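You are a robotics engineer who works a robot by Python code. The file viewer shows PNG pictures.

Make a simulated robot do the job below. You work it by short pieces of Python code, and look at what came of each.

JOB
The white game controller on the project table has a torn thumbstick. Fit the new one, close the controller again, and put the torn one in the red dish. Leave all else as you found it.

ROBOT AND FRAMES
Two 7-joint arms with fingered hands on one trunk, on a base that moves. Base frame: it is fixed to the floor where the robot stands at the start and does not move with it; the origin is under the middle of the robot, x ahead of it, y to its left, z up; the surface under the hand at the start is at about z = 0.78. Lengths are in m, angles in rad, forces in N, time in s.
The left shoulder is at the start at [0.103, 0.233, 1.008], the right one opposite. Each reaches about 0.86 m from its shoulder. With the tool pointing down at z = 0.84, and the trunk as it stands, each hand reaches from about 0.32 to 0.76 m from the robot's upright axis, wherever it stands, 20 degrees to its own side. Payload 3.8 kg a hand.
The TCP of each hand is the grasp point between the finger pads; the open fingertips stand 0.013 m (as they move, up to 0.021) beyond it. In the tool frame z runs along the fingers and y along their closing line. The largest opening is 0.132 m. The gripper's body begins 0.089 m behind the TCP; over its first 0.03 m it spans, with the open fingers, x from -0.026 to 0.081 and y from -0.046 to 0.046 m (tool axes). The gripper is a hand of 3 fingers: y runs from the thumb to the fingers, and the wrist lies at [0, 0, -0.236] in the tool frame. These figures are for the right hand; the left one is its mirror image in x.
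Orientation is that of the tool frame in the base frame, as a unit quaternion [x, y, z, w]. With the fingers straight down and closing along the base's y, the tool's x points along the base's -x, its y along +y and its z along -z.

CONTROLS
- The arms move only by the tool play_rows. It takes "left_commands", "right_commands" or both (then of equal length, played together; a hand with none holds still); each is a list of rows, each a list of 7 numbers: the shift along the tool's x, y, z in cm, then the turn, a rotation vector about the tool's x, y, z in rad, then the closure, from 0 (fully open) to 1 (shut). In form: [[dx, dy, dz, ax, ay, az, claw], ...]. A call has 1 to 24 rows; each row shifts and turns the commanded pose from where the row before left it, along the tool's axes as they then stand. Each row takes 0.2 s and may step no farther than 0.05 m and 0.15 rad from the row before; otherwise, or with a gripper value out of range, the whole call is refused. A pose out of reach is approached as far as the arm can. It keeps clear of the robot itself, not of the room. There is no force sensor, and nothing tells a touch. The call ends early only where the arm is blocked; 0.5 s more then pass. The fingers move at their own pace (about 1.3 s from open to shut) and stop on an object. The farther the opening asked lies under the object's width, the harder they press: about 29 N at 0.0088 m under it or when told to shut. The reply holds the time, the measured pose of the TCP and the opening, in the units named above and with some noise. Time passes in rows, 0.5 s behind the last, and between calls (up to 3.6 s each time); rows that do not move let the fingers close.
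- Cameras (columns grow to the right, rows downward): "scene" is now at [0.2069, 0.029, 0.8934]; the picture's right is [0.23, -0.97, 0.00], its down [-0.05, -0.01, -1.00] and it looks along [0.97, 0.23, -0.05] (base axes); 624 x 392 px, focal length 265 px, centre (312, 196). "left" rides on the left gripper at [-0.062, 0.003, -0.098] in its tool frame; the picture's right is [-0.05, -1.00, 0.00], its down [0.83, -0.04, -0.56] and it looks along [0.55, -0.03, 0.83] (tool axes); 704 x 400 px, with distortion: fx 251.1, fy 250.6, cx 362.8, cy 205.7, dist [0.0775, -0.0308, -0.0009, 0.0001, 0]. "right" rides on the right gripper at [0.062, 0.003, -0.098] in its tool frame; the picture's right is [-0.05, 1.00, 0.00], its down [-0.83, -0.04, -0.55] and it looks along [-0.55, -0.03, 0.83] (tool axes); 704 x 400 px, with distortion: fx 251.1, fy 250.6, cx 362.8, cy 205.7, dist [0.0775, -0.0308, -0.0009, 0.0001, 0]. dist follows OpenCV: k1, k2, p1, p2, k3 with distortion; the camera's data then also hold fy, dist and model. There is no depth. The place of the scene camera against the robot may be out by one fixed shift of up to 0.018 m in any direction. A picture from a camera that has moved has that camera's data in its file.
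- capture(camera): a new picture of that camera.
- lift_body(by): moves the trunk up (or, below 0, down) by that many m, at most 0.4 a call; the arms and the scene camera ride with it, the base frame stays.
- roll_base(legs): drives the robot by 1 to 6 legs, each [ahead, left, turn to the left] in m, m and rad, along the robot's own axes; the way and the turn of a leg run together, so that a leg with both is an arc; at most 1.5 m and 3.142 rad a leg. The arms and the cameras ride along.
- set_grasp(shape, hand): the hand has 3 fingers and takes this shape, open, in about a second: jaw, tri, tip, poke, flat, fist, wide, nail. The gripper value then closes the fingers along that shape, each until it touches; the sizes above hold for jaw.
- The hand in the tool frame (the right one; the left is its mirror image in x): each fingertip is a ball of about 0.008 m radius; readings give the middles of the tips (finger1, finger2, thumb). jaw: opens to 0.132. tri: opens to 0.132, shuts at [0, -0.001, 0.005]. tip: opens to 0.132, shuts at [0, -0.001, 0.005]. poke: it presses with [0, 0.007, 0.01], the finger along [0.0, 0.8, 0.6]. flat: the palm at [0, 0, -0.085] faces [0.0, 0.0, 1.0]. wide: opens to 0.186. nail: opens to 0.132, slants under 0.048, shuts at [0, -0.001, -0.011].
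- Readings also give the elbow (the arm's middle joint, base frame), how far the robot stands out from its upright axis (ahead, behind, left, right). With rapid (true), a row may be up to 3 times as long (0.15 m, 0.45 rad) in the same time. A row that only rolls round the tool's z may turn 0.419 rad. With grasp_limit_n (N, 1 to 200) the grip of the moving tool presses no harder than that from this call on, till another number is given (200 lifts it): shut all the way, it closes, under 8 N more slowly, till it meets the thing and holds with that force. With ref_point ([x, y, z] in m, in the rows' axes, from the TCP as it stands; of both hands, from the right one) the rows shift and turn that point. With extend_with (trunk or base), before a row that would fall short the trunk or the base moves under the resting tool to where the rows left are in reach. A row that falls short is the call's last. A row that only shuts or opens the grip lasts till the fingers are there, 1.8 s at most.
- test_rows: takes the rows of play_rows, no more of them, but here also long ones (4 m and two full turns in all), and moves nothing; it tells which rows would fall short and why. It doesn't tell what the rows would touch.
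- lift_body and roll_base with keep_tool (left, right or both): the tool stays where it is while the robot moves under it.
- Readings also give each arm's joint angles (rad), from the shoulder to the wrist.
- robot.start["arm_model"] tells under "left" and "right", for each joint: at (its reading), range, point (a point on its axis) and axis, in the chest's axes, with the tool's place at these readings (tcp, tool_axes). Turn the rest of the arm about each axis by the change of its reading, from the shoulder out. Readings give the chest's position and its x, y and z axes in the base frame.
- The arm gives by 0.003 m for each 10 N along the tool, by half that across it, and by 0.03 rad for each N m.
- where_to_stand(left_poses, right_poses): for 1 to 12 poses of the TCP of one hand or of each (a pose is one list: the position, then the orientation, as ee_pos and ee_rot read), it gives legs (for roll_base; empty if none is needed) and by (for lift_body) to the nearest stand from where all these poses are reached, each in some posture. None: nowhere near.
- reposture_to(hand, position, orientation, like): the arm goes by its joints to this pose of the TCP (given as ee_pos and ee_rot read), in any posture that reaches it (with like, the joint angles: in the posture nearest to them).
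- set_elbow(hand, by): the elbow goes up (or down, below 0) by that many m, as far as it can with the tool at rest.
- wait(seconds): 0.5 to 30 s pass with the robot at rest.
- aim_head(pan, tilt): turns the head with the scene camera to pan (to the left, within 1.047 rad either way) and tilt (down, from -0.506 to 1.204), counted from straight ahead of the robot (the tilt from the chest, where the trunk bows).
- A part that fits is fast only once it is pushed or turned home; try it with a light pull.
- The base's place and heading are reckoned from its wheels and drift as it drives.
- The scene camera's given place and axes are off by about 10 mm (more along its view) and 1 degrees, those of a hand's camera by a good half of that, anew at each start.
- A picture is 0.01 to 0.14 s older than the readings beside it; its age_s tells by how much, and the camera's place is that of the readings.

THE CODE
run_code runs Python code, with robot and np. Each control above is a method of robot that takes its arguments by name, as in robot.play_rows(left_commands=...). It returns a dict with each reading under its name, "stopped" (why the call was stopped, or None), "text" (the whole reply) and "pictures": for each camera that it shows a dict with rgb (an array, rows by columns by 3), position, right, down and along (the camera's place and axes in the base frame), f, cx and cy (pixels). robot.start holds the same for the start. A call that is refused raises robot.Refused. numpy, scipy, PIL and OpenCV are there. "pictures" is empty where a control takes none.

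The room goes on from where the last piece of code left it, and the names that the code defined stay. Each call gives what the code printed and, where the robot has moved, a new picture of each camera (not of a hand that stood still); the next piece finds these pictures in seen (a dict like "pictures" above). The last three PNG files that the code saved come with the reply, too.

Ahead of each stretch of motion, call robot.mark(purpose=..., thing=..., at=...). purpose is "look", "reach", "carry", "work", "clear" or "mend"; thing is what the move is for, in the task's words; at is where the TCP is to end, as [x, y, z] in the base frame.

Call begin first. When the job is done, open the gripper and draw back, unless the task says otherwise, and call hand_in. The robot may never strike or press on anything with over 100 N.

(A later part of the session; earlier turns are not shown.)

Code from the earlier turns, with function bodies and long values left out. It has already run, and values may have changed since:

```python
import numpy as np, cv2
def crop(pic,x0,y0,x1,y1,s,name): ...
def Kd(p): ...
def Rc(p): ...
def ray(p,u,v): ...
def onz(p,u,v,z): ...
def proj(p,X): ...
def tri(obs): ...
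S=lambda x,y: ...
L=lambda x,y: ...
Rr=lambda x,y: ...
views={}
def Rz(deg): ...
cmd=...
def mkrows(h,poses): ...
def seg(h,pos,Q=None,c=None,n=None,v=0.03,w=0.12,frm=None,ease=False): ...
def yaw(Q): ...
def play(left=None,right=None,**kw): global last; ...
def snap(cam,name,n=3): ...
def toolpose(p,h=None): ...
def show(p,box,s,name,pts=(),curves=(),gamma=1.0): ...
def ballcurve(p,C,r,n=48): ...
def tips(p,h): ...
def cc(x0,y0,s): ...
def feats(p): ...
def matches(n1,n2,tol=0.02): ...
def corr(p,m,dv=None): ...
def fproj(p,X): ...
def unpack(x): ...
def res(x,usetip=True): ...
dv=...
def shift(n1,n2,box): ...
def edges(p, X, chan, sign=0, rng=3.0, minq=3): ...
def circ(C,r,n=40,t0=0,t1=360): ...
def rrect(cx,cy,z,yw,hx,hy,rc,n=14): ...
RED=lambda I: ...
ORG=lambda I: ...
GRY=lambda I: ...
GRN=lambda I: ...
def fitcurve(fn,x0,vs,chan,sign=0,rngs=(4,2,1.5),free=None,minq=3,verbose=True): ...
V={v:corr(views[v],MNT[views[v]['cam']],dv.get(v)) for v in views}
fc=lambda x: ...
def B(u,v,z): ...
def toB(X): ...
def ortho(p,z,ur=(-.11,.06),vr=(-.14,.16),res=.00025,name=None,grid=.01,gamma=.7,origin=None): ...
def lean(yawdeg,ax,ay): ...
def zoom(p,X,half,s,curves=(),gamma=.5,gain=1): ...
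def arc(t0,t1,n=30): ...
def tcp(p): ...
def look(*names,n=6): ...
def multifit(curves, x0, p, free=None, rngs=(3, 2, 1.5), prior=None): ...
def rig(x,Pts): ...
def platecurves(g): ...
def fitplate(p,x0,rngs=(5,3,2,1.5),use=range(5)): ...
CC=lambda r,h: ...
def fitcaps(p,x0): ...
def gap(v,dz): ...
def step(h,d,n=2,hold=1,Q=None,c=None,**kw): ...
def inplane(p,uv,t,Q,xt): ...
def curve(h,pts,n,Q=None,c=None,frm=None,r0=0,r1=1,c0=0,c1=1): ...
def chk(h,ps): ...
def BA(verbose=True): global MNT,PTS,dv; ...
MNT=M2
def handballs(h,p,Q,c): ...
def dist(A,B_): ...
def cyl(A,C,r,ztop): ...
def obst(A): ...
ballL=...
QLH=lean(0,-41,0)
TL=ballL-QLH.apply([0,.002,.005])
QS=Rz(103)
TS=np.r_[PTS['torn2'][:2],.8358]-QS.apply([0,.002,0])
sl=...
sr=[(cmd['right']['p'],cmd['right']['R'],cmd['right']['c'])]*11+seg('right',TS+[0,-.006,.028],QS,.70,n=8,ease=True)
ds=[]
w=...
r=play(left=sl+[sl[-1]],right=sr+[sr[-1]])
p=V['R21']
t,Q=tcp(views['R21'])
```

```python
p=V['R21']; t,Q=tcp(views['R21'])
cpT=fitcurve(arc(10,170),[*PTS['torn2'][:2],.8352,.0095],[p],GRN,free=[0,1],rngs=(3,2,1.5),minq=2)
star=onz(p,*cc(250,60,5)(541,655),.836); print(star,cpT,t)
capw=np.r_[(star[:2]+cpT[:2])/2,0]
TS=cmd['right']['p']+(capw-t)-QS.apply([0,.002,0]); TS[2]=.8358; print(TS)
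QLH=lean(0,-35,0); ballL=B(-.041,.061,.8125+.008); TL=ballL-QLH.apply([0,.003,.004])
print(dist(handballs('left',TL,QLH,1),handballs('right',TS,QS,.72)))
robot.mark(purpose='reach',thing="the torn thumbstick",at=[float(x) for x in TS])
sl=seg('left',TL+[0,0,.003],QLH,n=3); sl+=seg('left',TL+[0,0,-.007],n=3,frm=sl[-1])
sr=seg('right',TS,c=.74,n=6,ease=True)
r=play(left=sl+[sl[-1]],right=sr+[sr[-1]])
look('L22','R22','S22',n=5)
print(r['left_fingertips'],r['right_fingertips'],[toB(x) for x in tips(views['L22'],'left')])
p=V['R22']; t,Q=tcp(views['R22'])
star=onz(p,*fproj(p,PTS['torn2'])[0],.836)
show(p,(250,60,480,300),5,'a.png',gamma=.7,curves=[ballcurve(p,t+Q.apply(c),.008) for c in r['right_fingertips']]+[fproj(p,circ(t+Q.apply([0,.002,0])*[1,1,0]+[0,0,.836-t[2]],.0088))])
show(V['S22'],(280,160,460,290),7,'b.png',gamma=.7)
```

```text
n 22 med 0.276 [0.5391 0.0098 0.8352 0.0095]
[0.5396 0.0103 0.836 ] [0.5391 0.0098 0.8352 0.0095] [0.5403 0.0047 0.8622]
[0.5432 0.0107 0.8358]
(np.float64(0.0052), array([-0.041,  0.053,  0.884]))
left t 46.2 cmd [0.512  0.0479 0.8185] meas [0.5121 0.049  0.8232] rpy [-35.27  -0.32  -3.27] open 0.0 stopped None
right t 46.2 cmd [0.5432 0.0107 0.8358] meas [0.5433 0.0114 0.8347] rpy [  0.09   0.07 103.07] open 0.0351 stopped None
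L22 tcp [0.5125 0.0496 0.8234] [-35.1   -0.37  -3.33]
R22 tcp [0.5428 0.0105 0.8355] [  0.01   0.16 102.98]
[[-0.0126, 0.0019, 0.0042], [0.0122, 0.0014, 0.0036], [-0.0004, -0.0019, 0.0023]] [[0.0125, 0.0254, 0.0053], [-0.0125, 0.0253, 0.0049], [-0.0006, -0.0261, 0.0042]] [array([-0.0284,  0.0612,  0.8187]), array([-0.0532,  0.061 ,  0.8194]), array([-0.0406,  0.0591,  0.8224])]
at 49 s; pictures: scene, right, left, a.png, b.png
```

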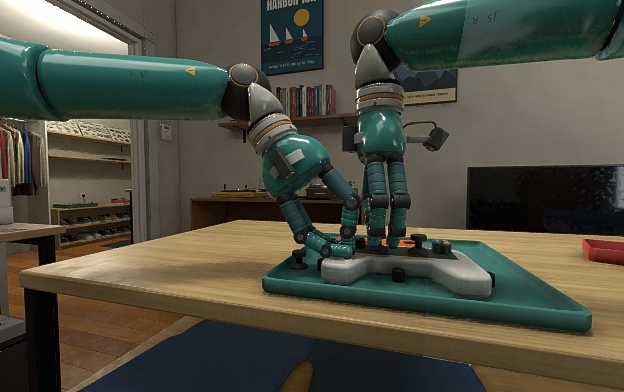

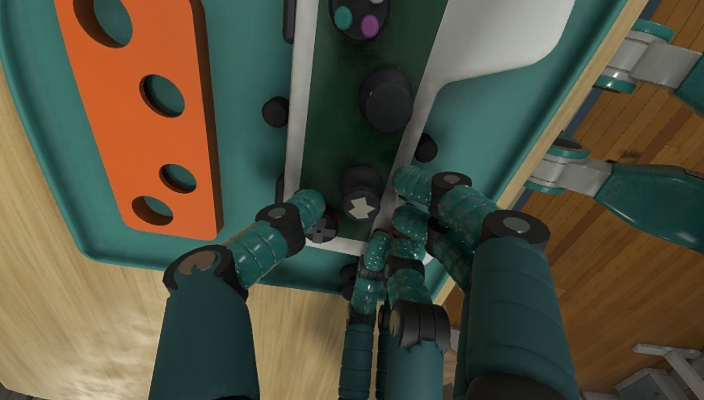

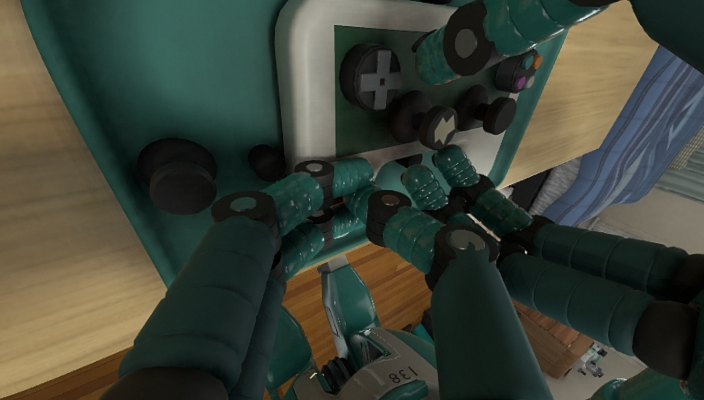

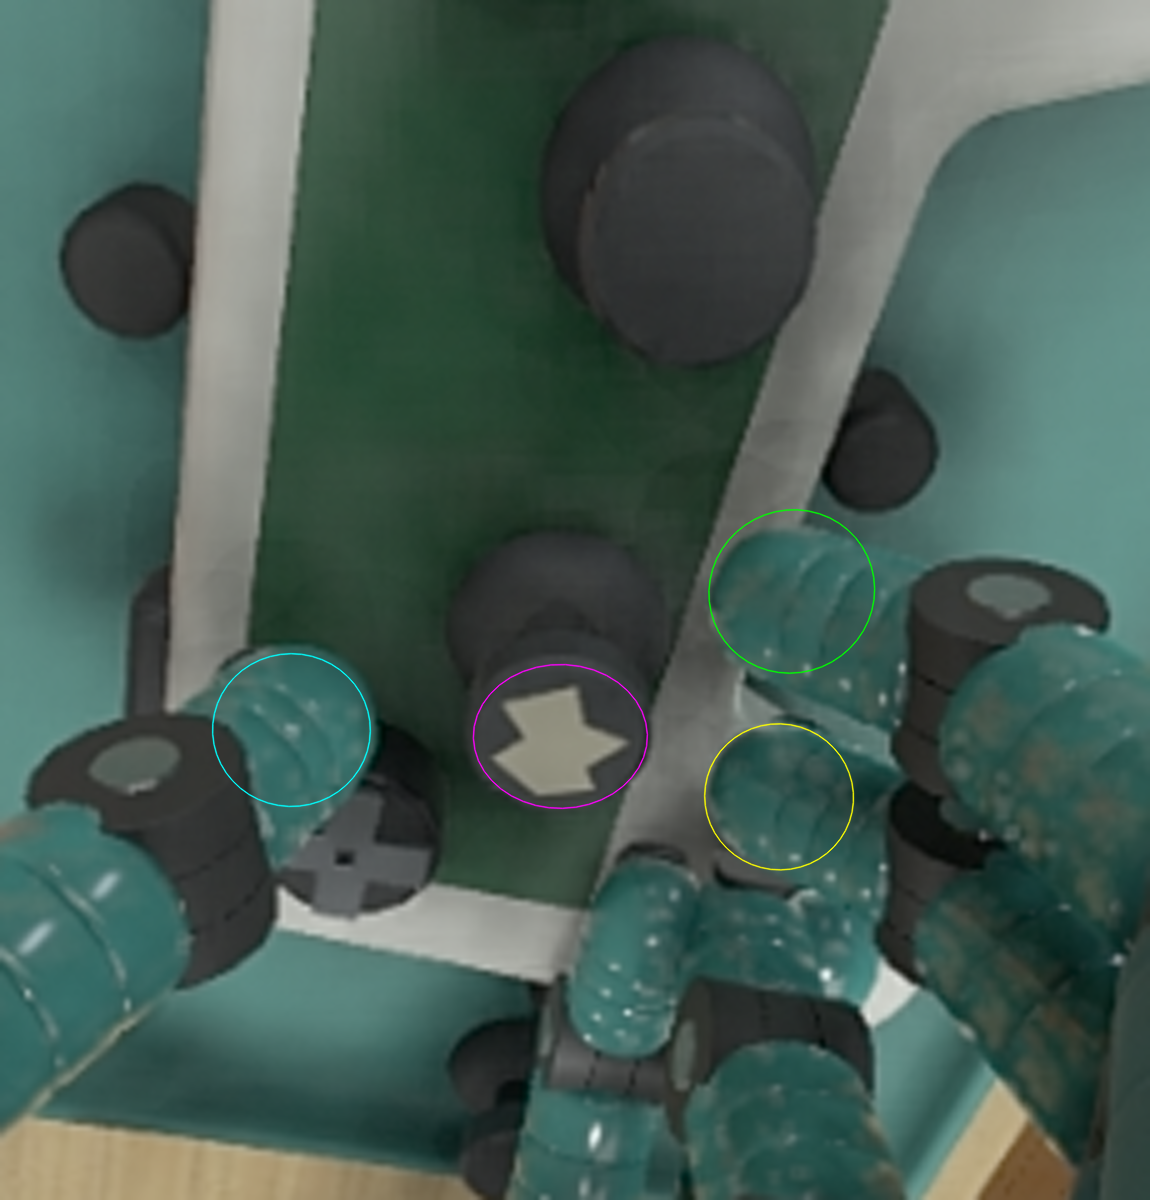

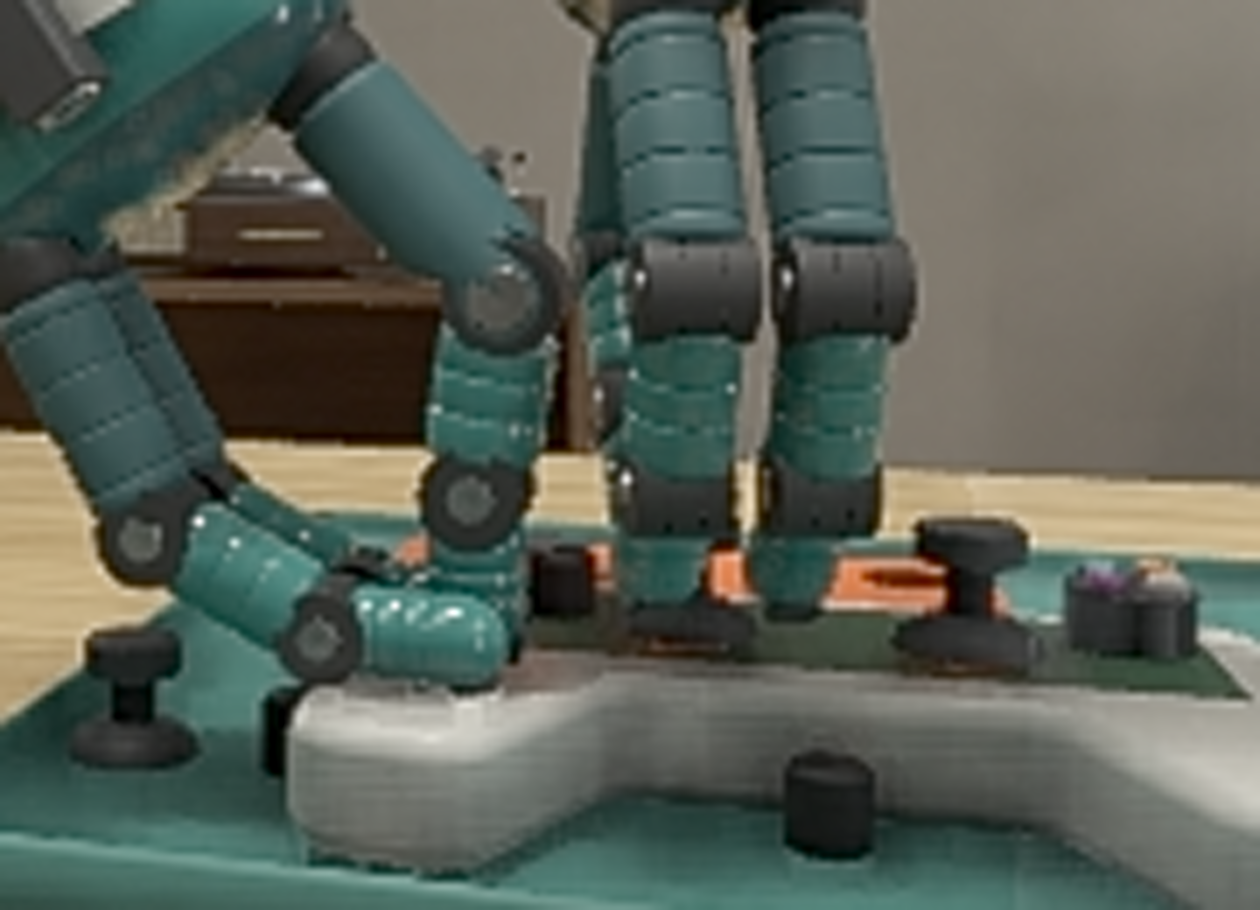

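```python
s=seg('right',cmd['right']['p'],None,1.0,n=1)
r=play(right=s+s,grasp_limit_n=22); print(r['right_fingertips'])
look('L23','R23','S23',n=5)
show(V['R23'],(280,130,450,270),7,'a.png',gamma=.7)
show(V['L23'],(350,30,530,220),6,'b.png',gamma=.6)
show(V['S23'],(330,200,440,275),10,'c.png',gamma=.7)
```

```text
right t 52.7 cmd [0.5432 0.0107 0.8358] meas [0.5433 0.0111 0.8348] rpy [  0.09   0.07 103.07] open 0.011 stopped None
[[0.011, 0.0125, 0.0052], [-0.0122, 0.013, 0.0051], [-0.0002, -0.0139, 0.0037]]
L23 tcp [0.5125 0.0495 0.8234] [-35.1   -0.37  -3.33]
R23 tcp [0.5428 0.0105 0.8352] [  0.02   0.18 102.95]
at 56 s; pictures: scene, right, a.png, b.png, c.png
```

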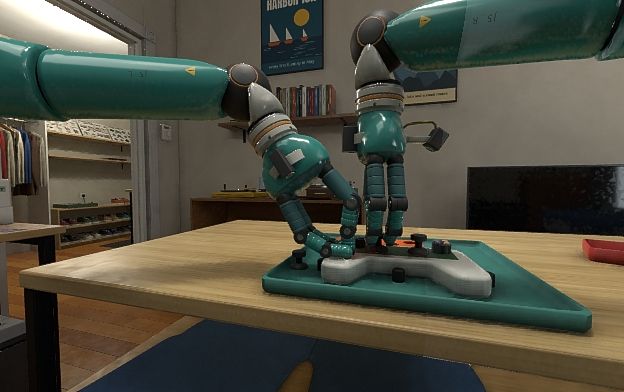

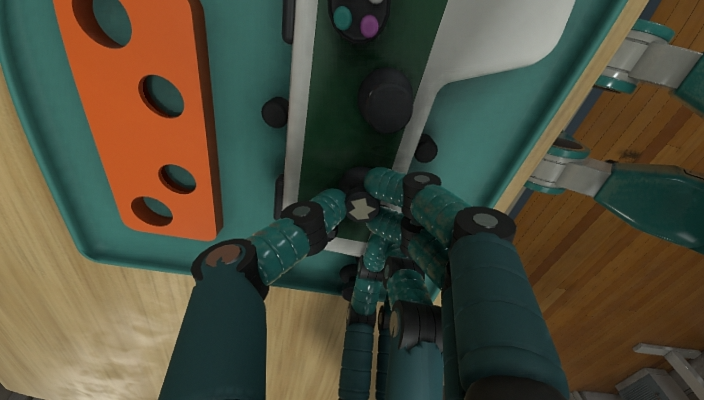

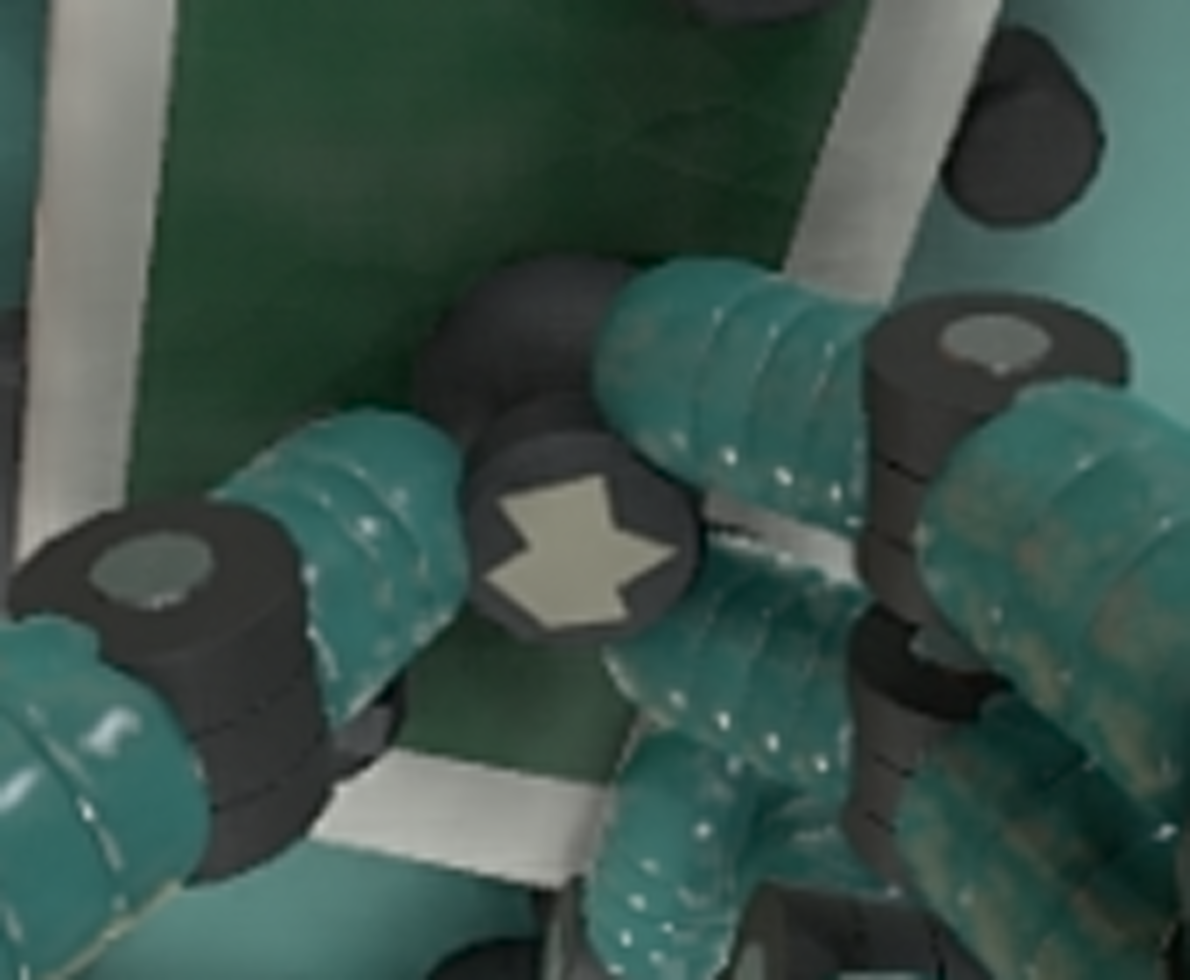

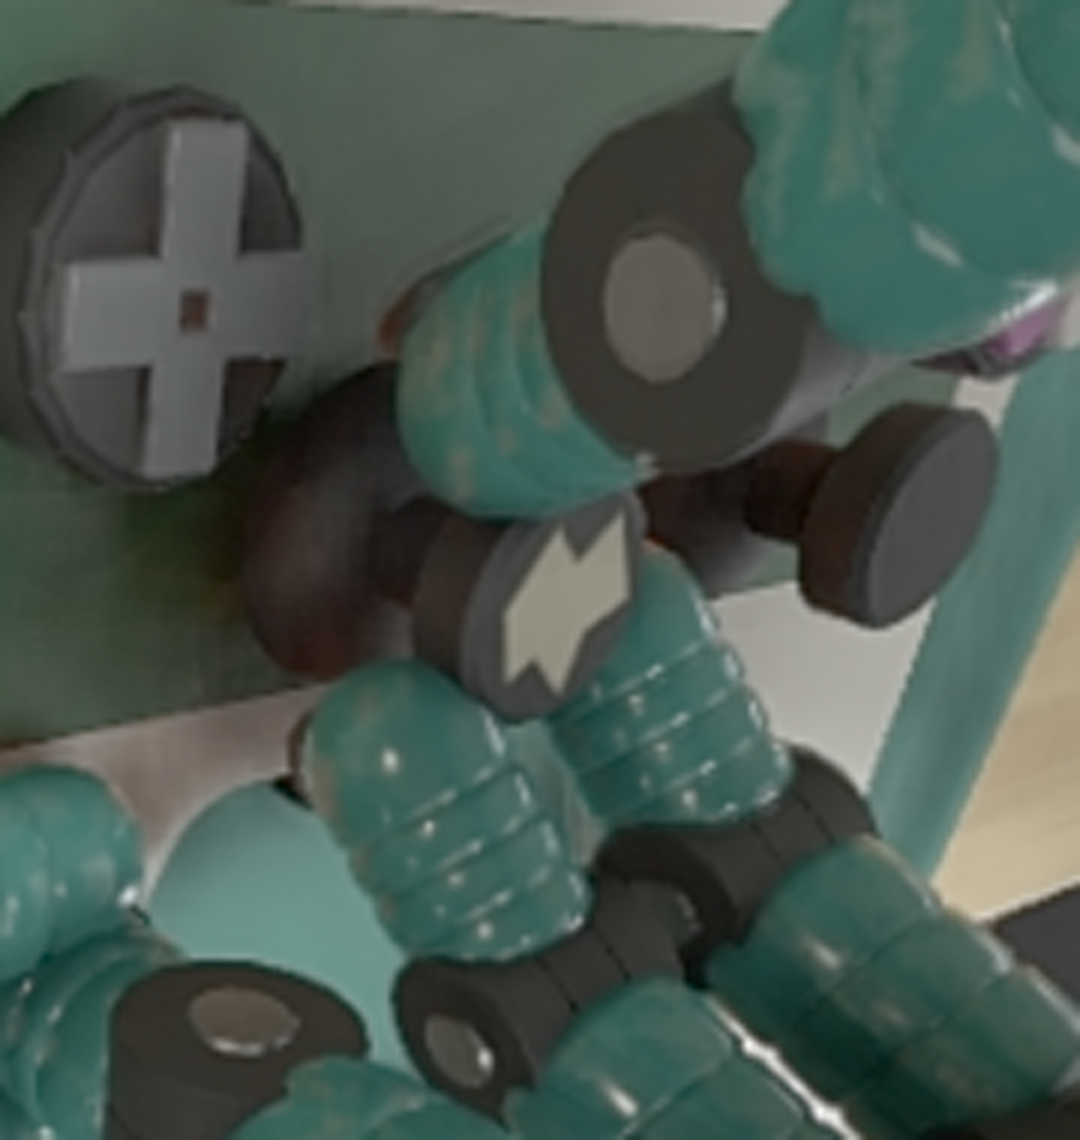

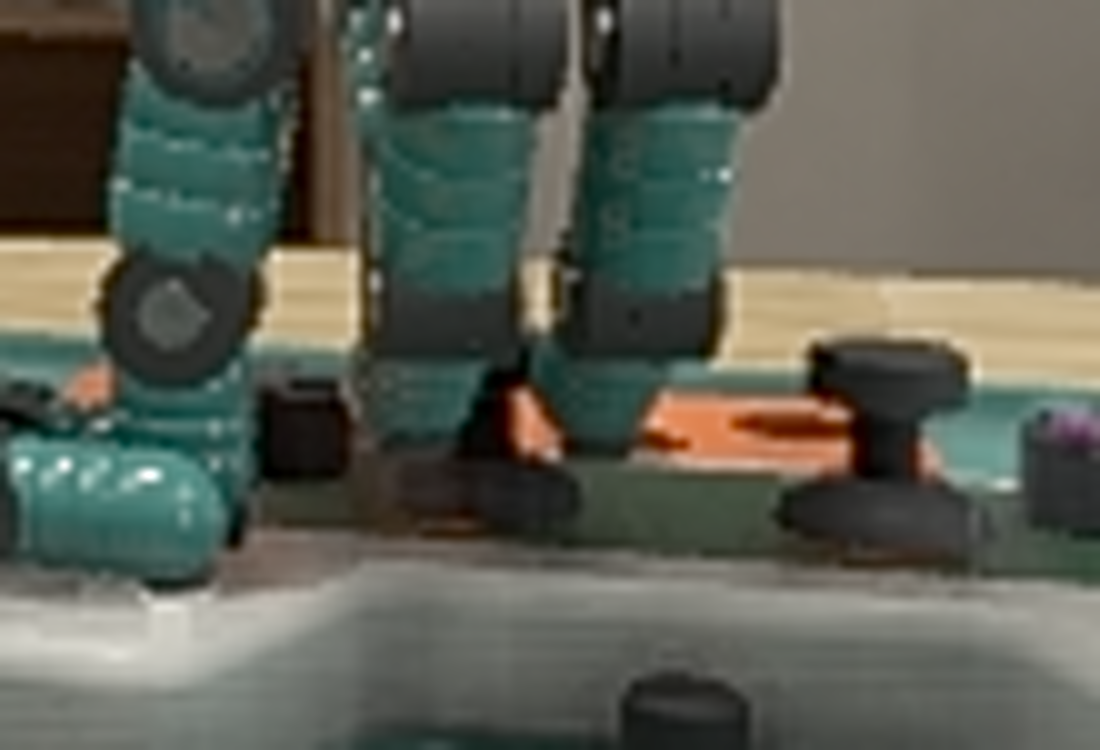

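```python
robot.mark(purpose='work',thing="the torn thumbstick",at=[float(TS[0]),float(TS[1]),0.865])
r=step('right',[0,0,8],n=5,hold=1); print(r['right_fingertips'],r['left_ee_pos'])
look('L24','R24','S24',n=5)
show(V['R24'],(280,130,450,270),7,'a.png',gamma=.7)
show(V['L24'],(350,30,530,220),6,'b.png',gamma=.6)
show(V['S24'],(310,200,500,300),8,'c.png',gamma=.7)
```

```text
right t 58.6 cmd [0.5432 0.0107 0.8438] meas [0.5446 0.0111 0.8423] rpy [  0.09   0.07 103.07] open 0.01 stopped None
[[0.0128, 0.0109, 0.0043], [-0.0125, 0.0108, 0.0038], [-0.0002, -0.0139, 0.0037]] [0.5125, 0.0488, 0.8229]
L24 tcp [0.5128 0.0494 0.8231] [-35.08  -0.39  -3.35]
R24 tcp [0.543  0.0107 0.8428] [  0.03   0.22 103.02]
at 63 s; pictures: scene, right, a.png, b.png, c.png
```

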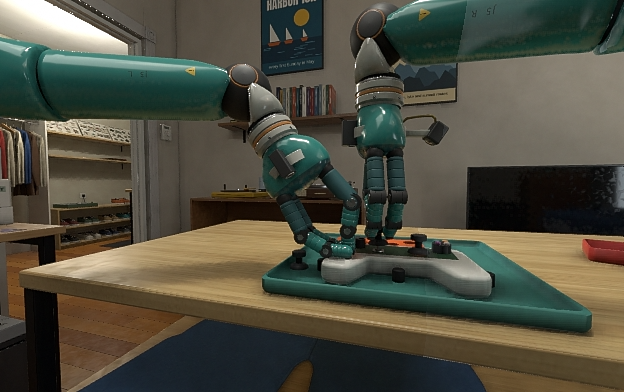

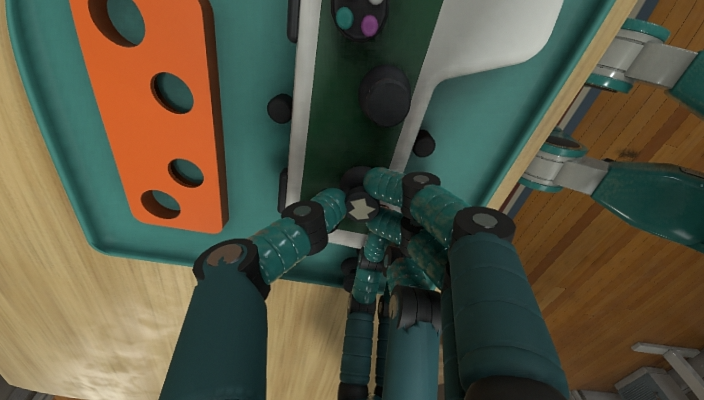

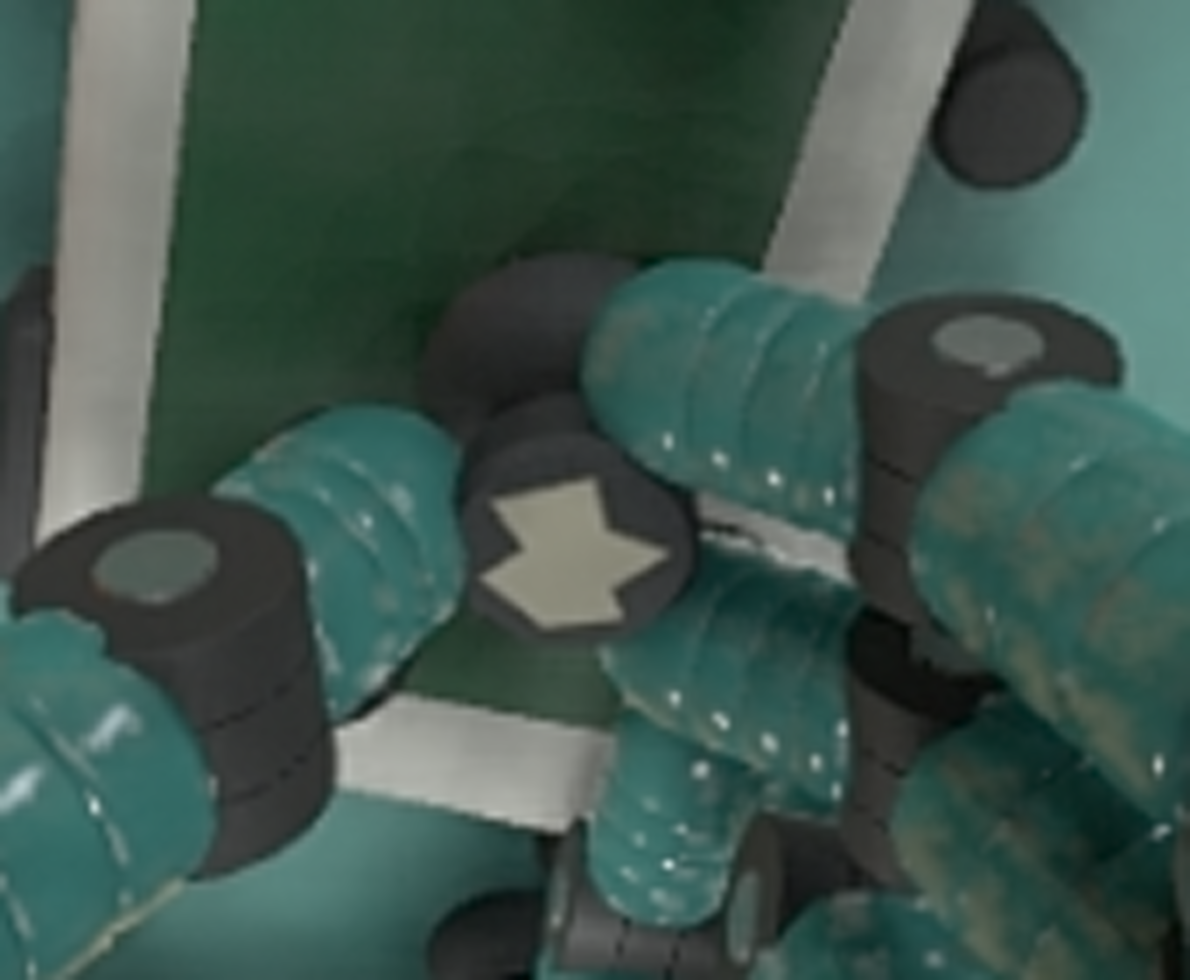

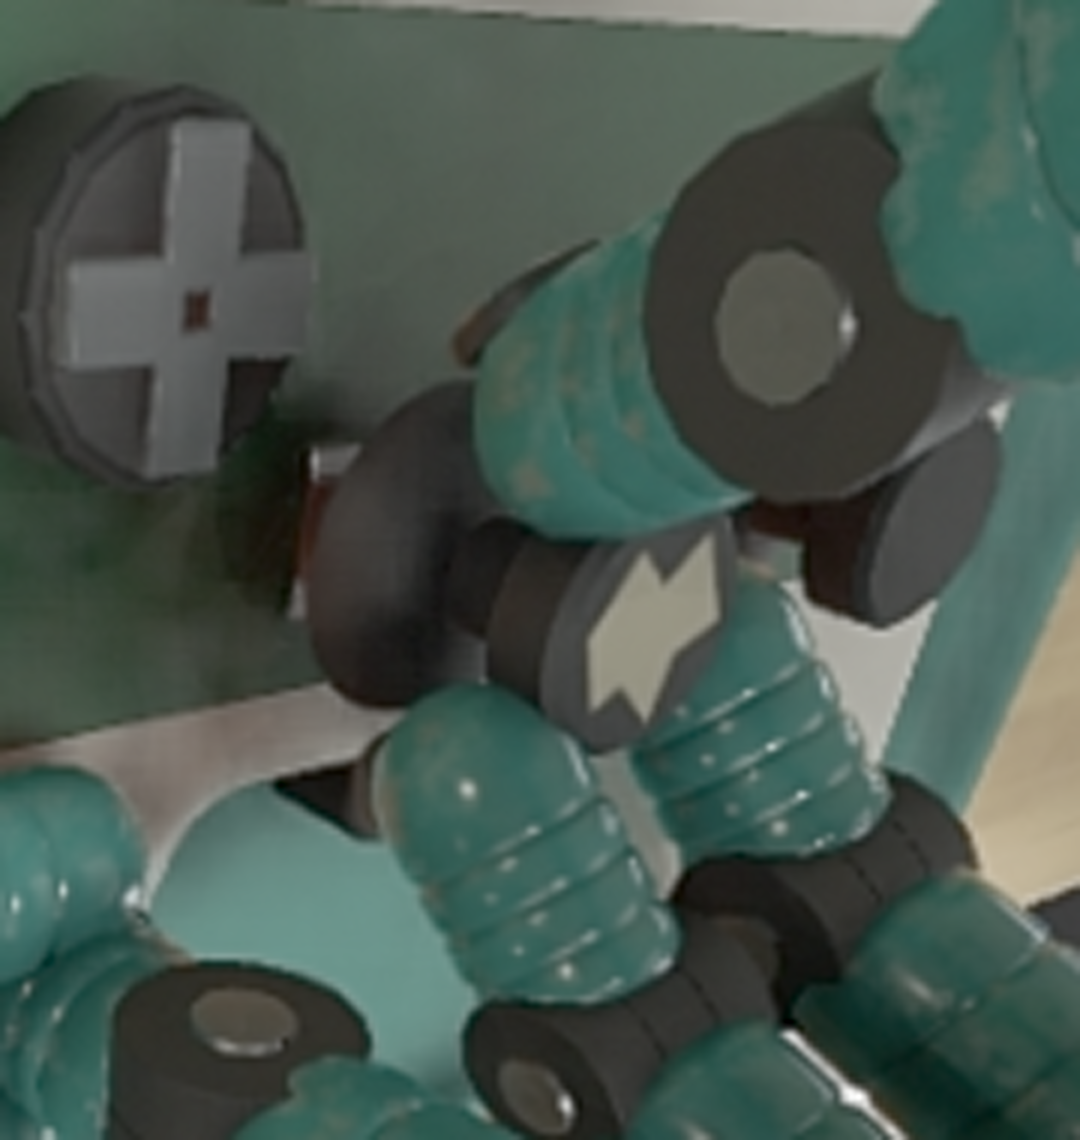

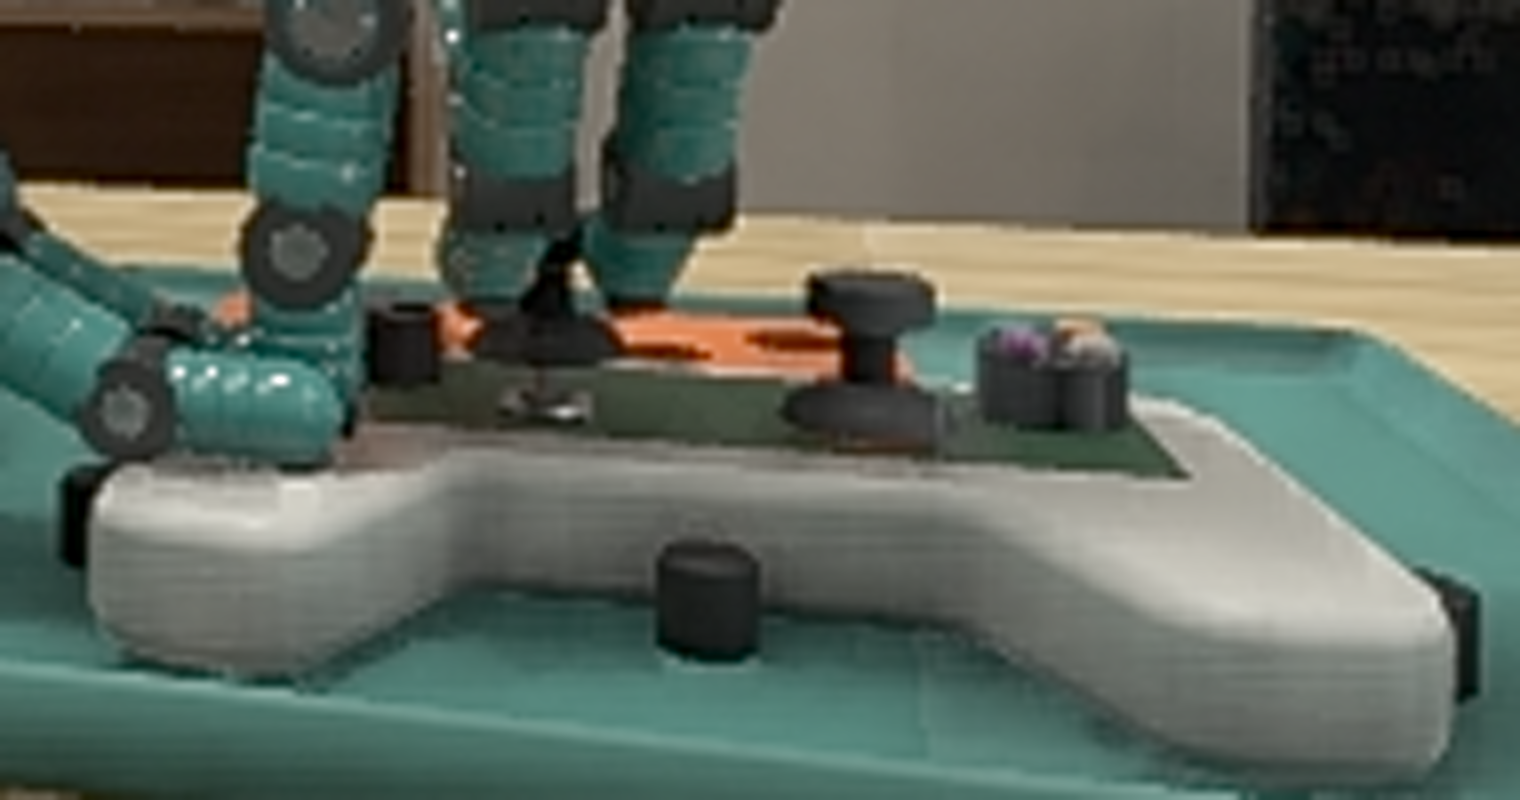

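```python
s=seg('right',TS+[0,0,.02],n=4); s+=seg('right',TS+[0.002,-.012,.045],n=3,frm=s[-1])
r=play(right=s); print(r['right_fingertips'])
look('L25',n=6); look('R25','S25',n=2)
show(V['R25'],(280,100,450,270),7,'a.png',gamma=.6)
show(V['L25'],(340,30,560,220),6,'b.png',gamma=.6)
show(V['S25'],(340,190,440,270),12,'c.png',gamma=.7)
```

```text
right t 66.3 cmd [ 0.5452 -0.0013  0.8808] meas [ 0.5451 -0.0013  0.8789] rpy [  0.02   0.16 103.07] open 0.0095 stopped None
[[0.0128, 0.0109, 0.0043], [-0.0118, 0.0103, 0.0044], [-0.0002, -0.0139, 0.0037]]
L25 tcp [0.5128 0.0494 0.8231] [-35.1   -0.39  -3.36]
R25 tcp [ 0.5461 -0.0018  0.8793] [  0.1    0.15 103.02]
at 69 s; pictures: scene, right, a.png, b.png, c.png
```

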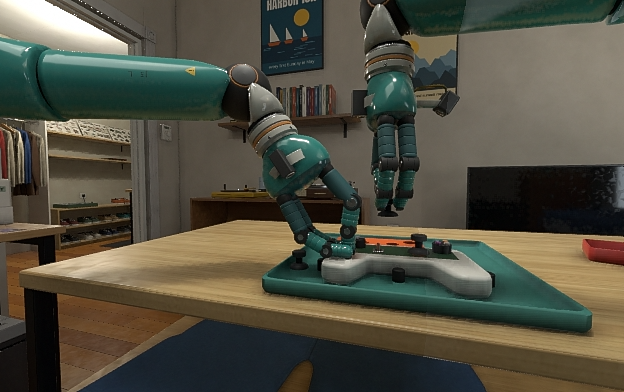

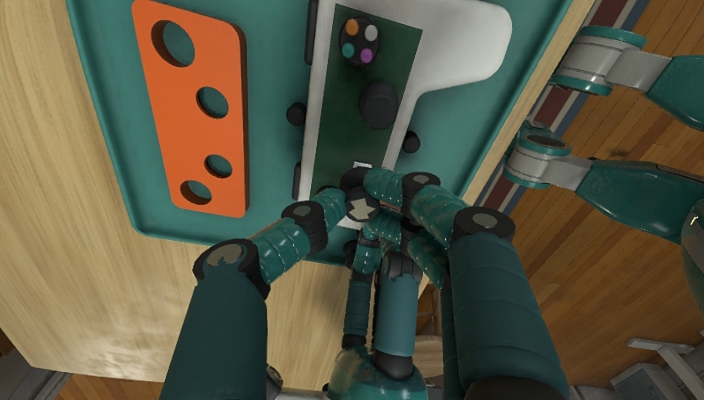

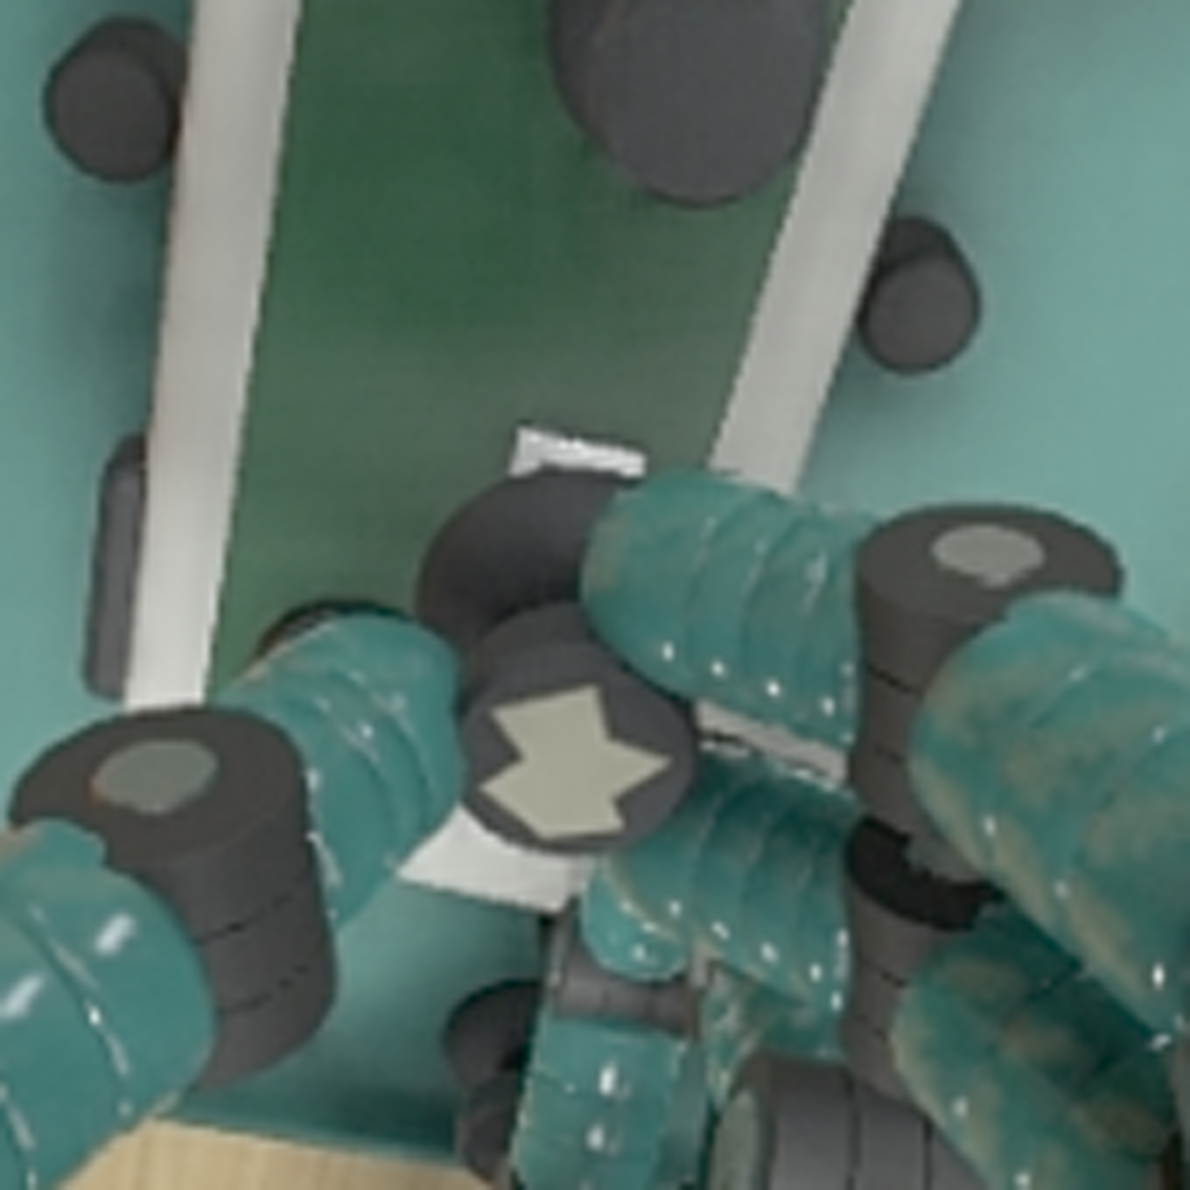

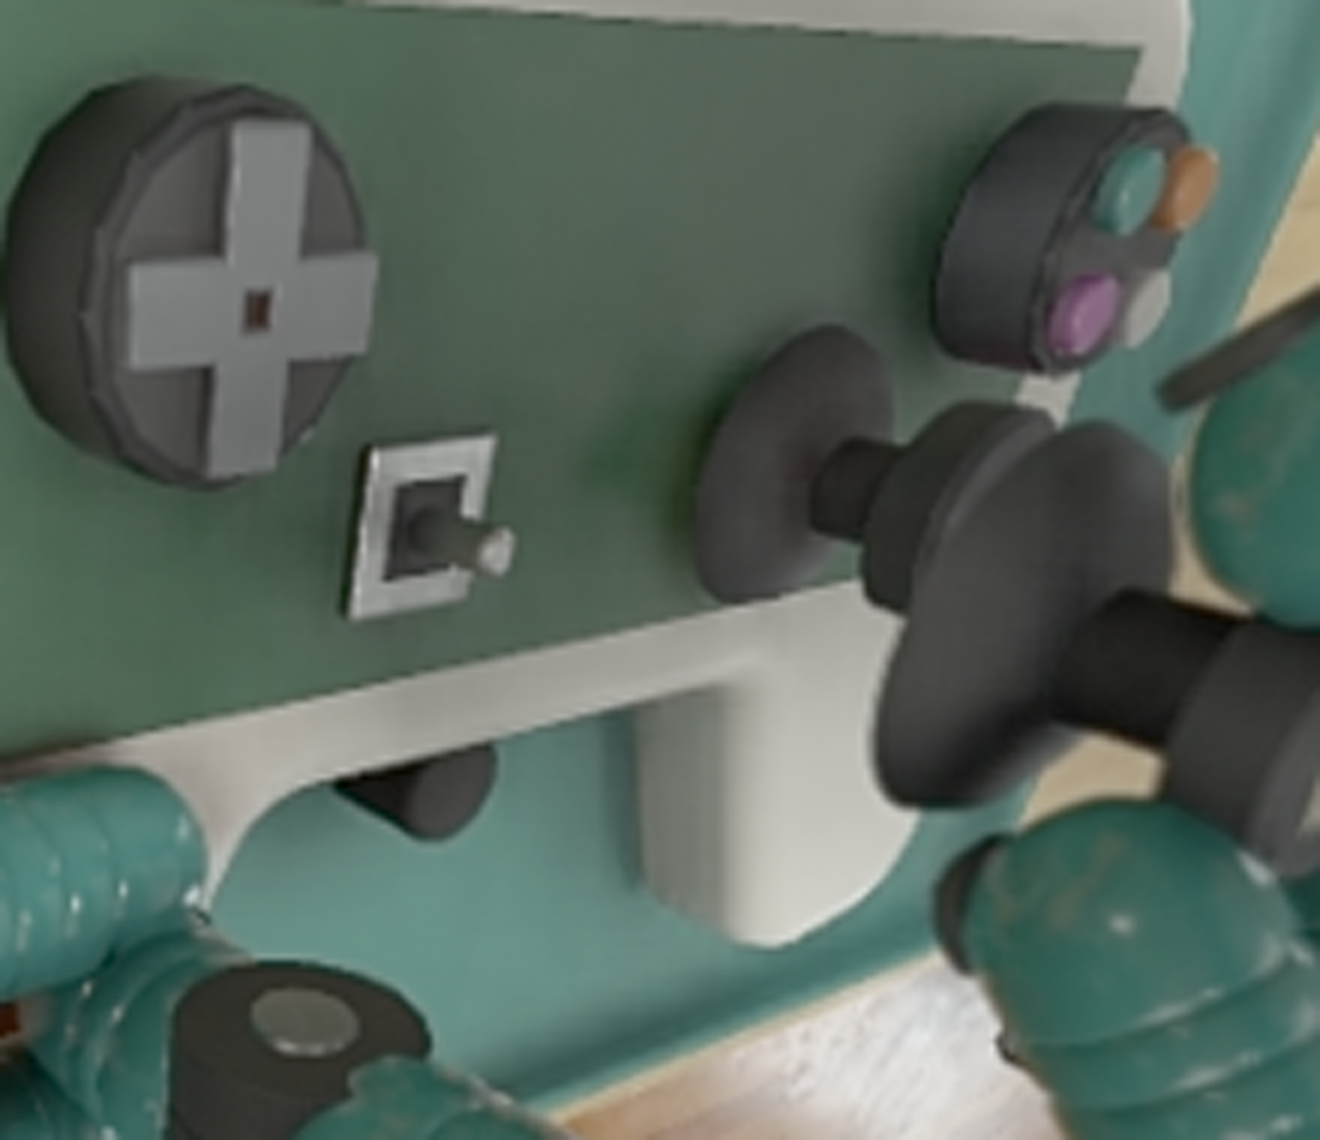

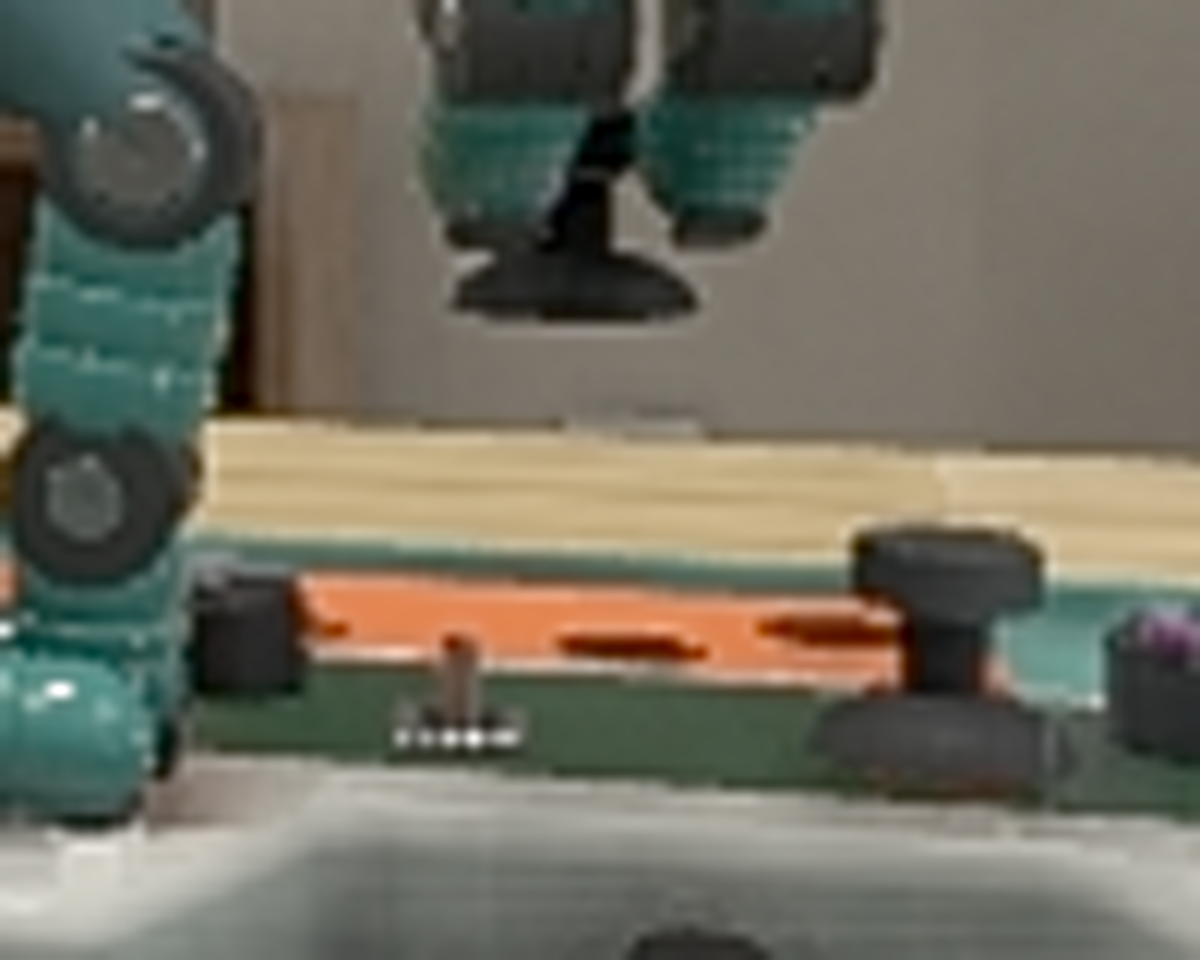

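```python
for v in views: V[v]=corr(views[v],MNT[views[v]['cam']],dv.get(v))
show(V['R0'],(200,170,320,280),9,'a.png',gamma=.8)
show(V['L1'],(600,240,704,320),9,'b.png',gamma=.8)
show(V['L22'],(60,60,300,300),5,'c.png',gamma=.6)
```

```text
at 69 s; pictures: a.png, b.png, c.png
```

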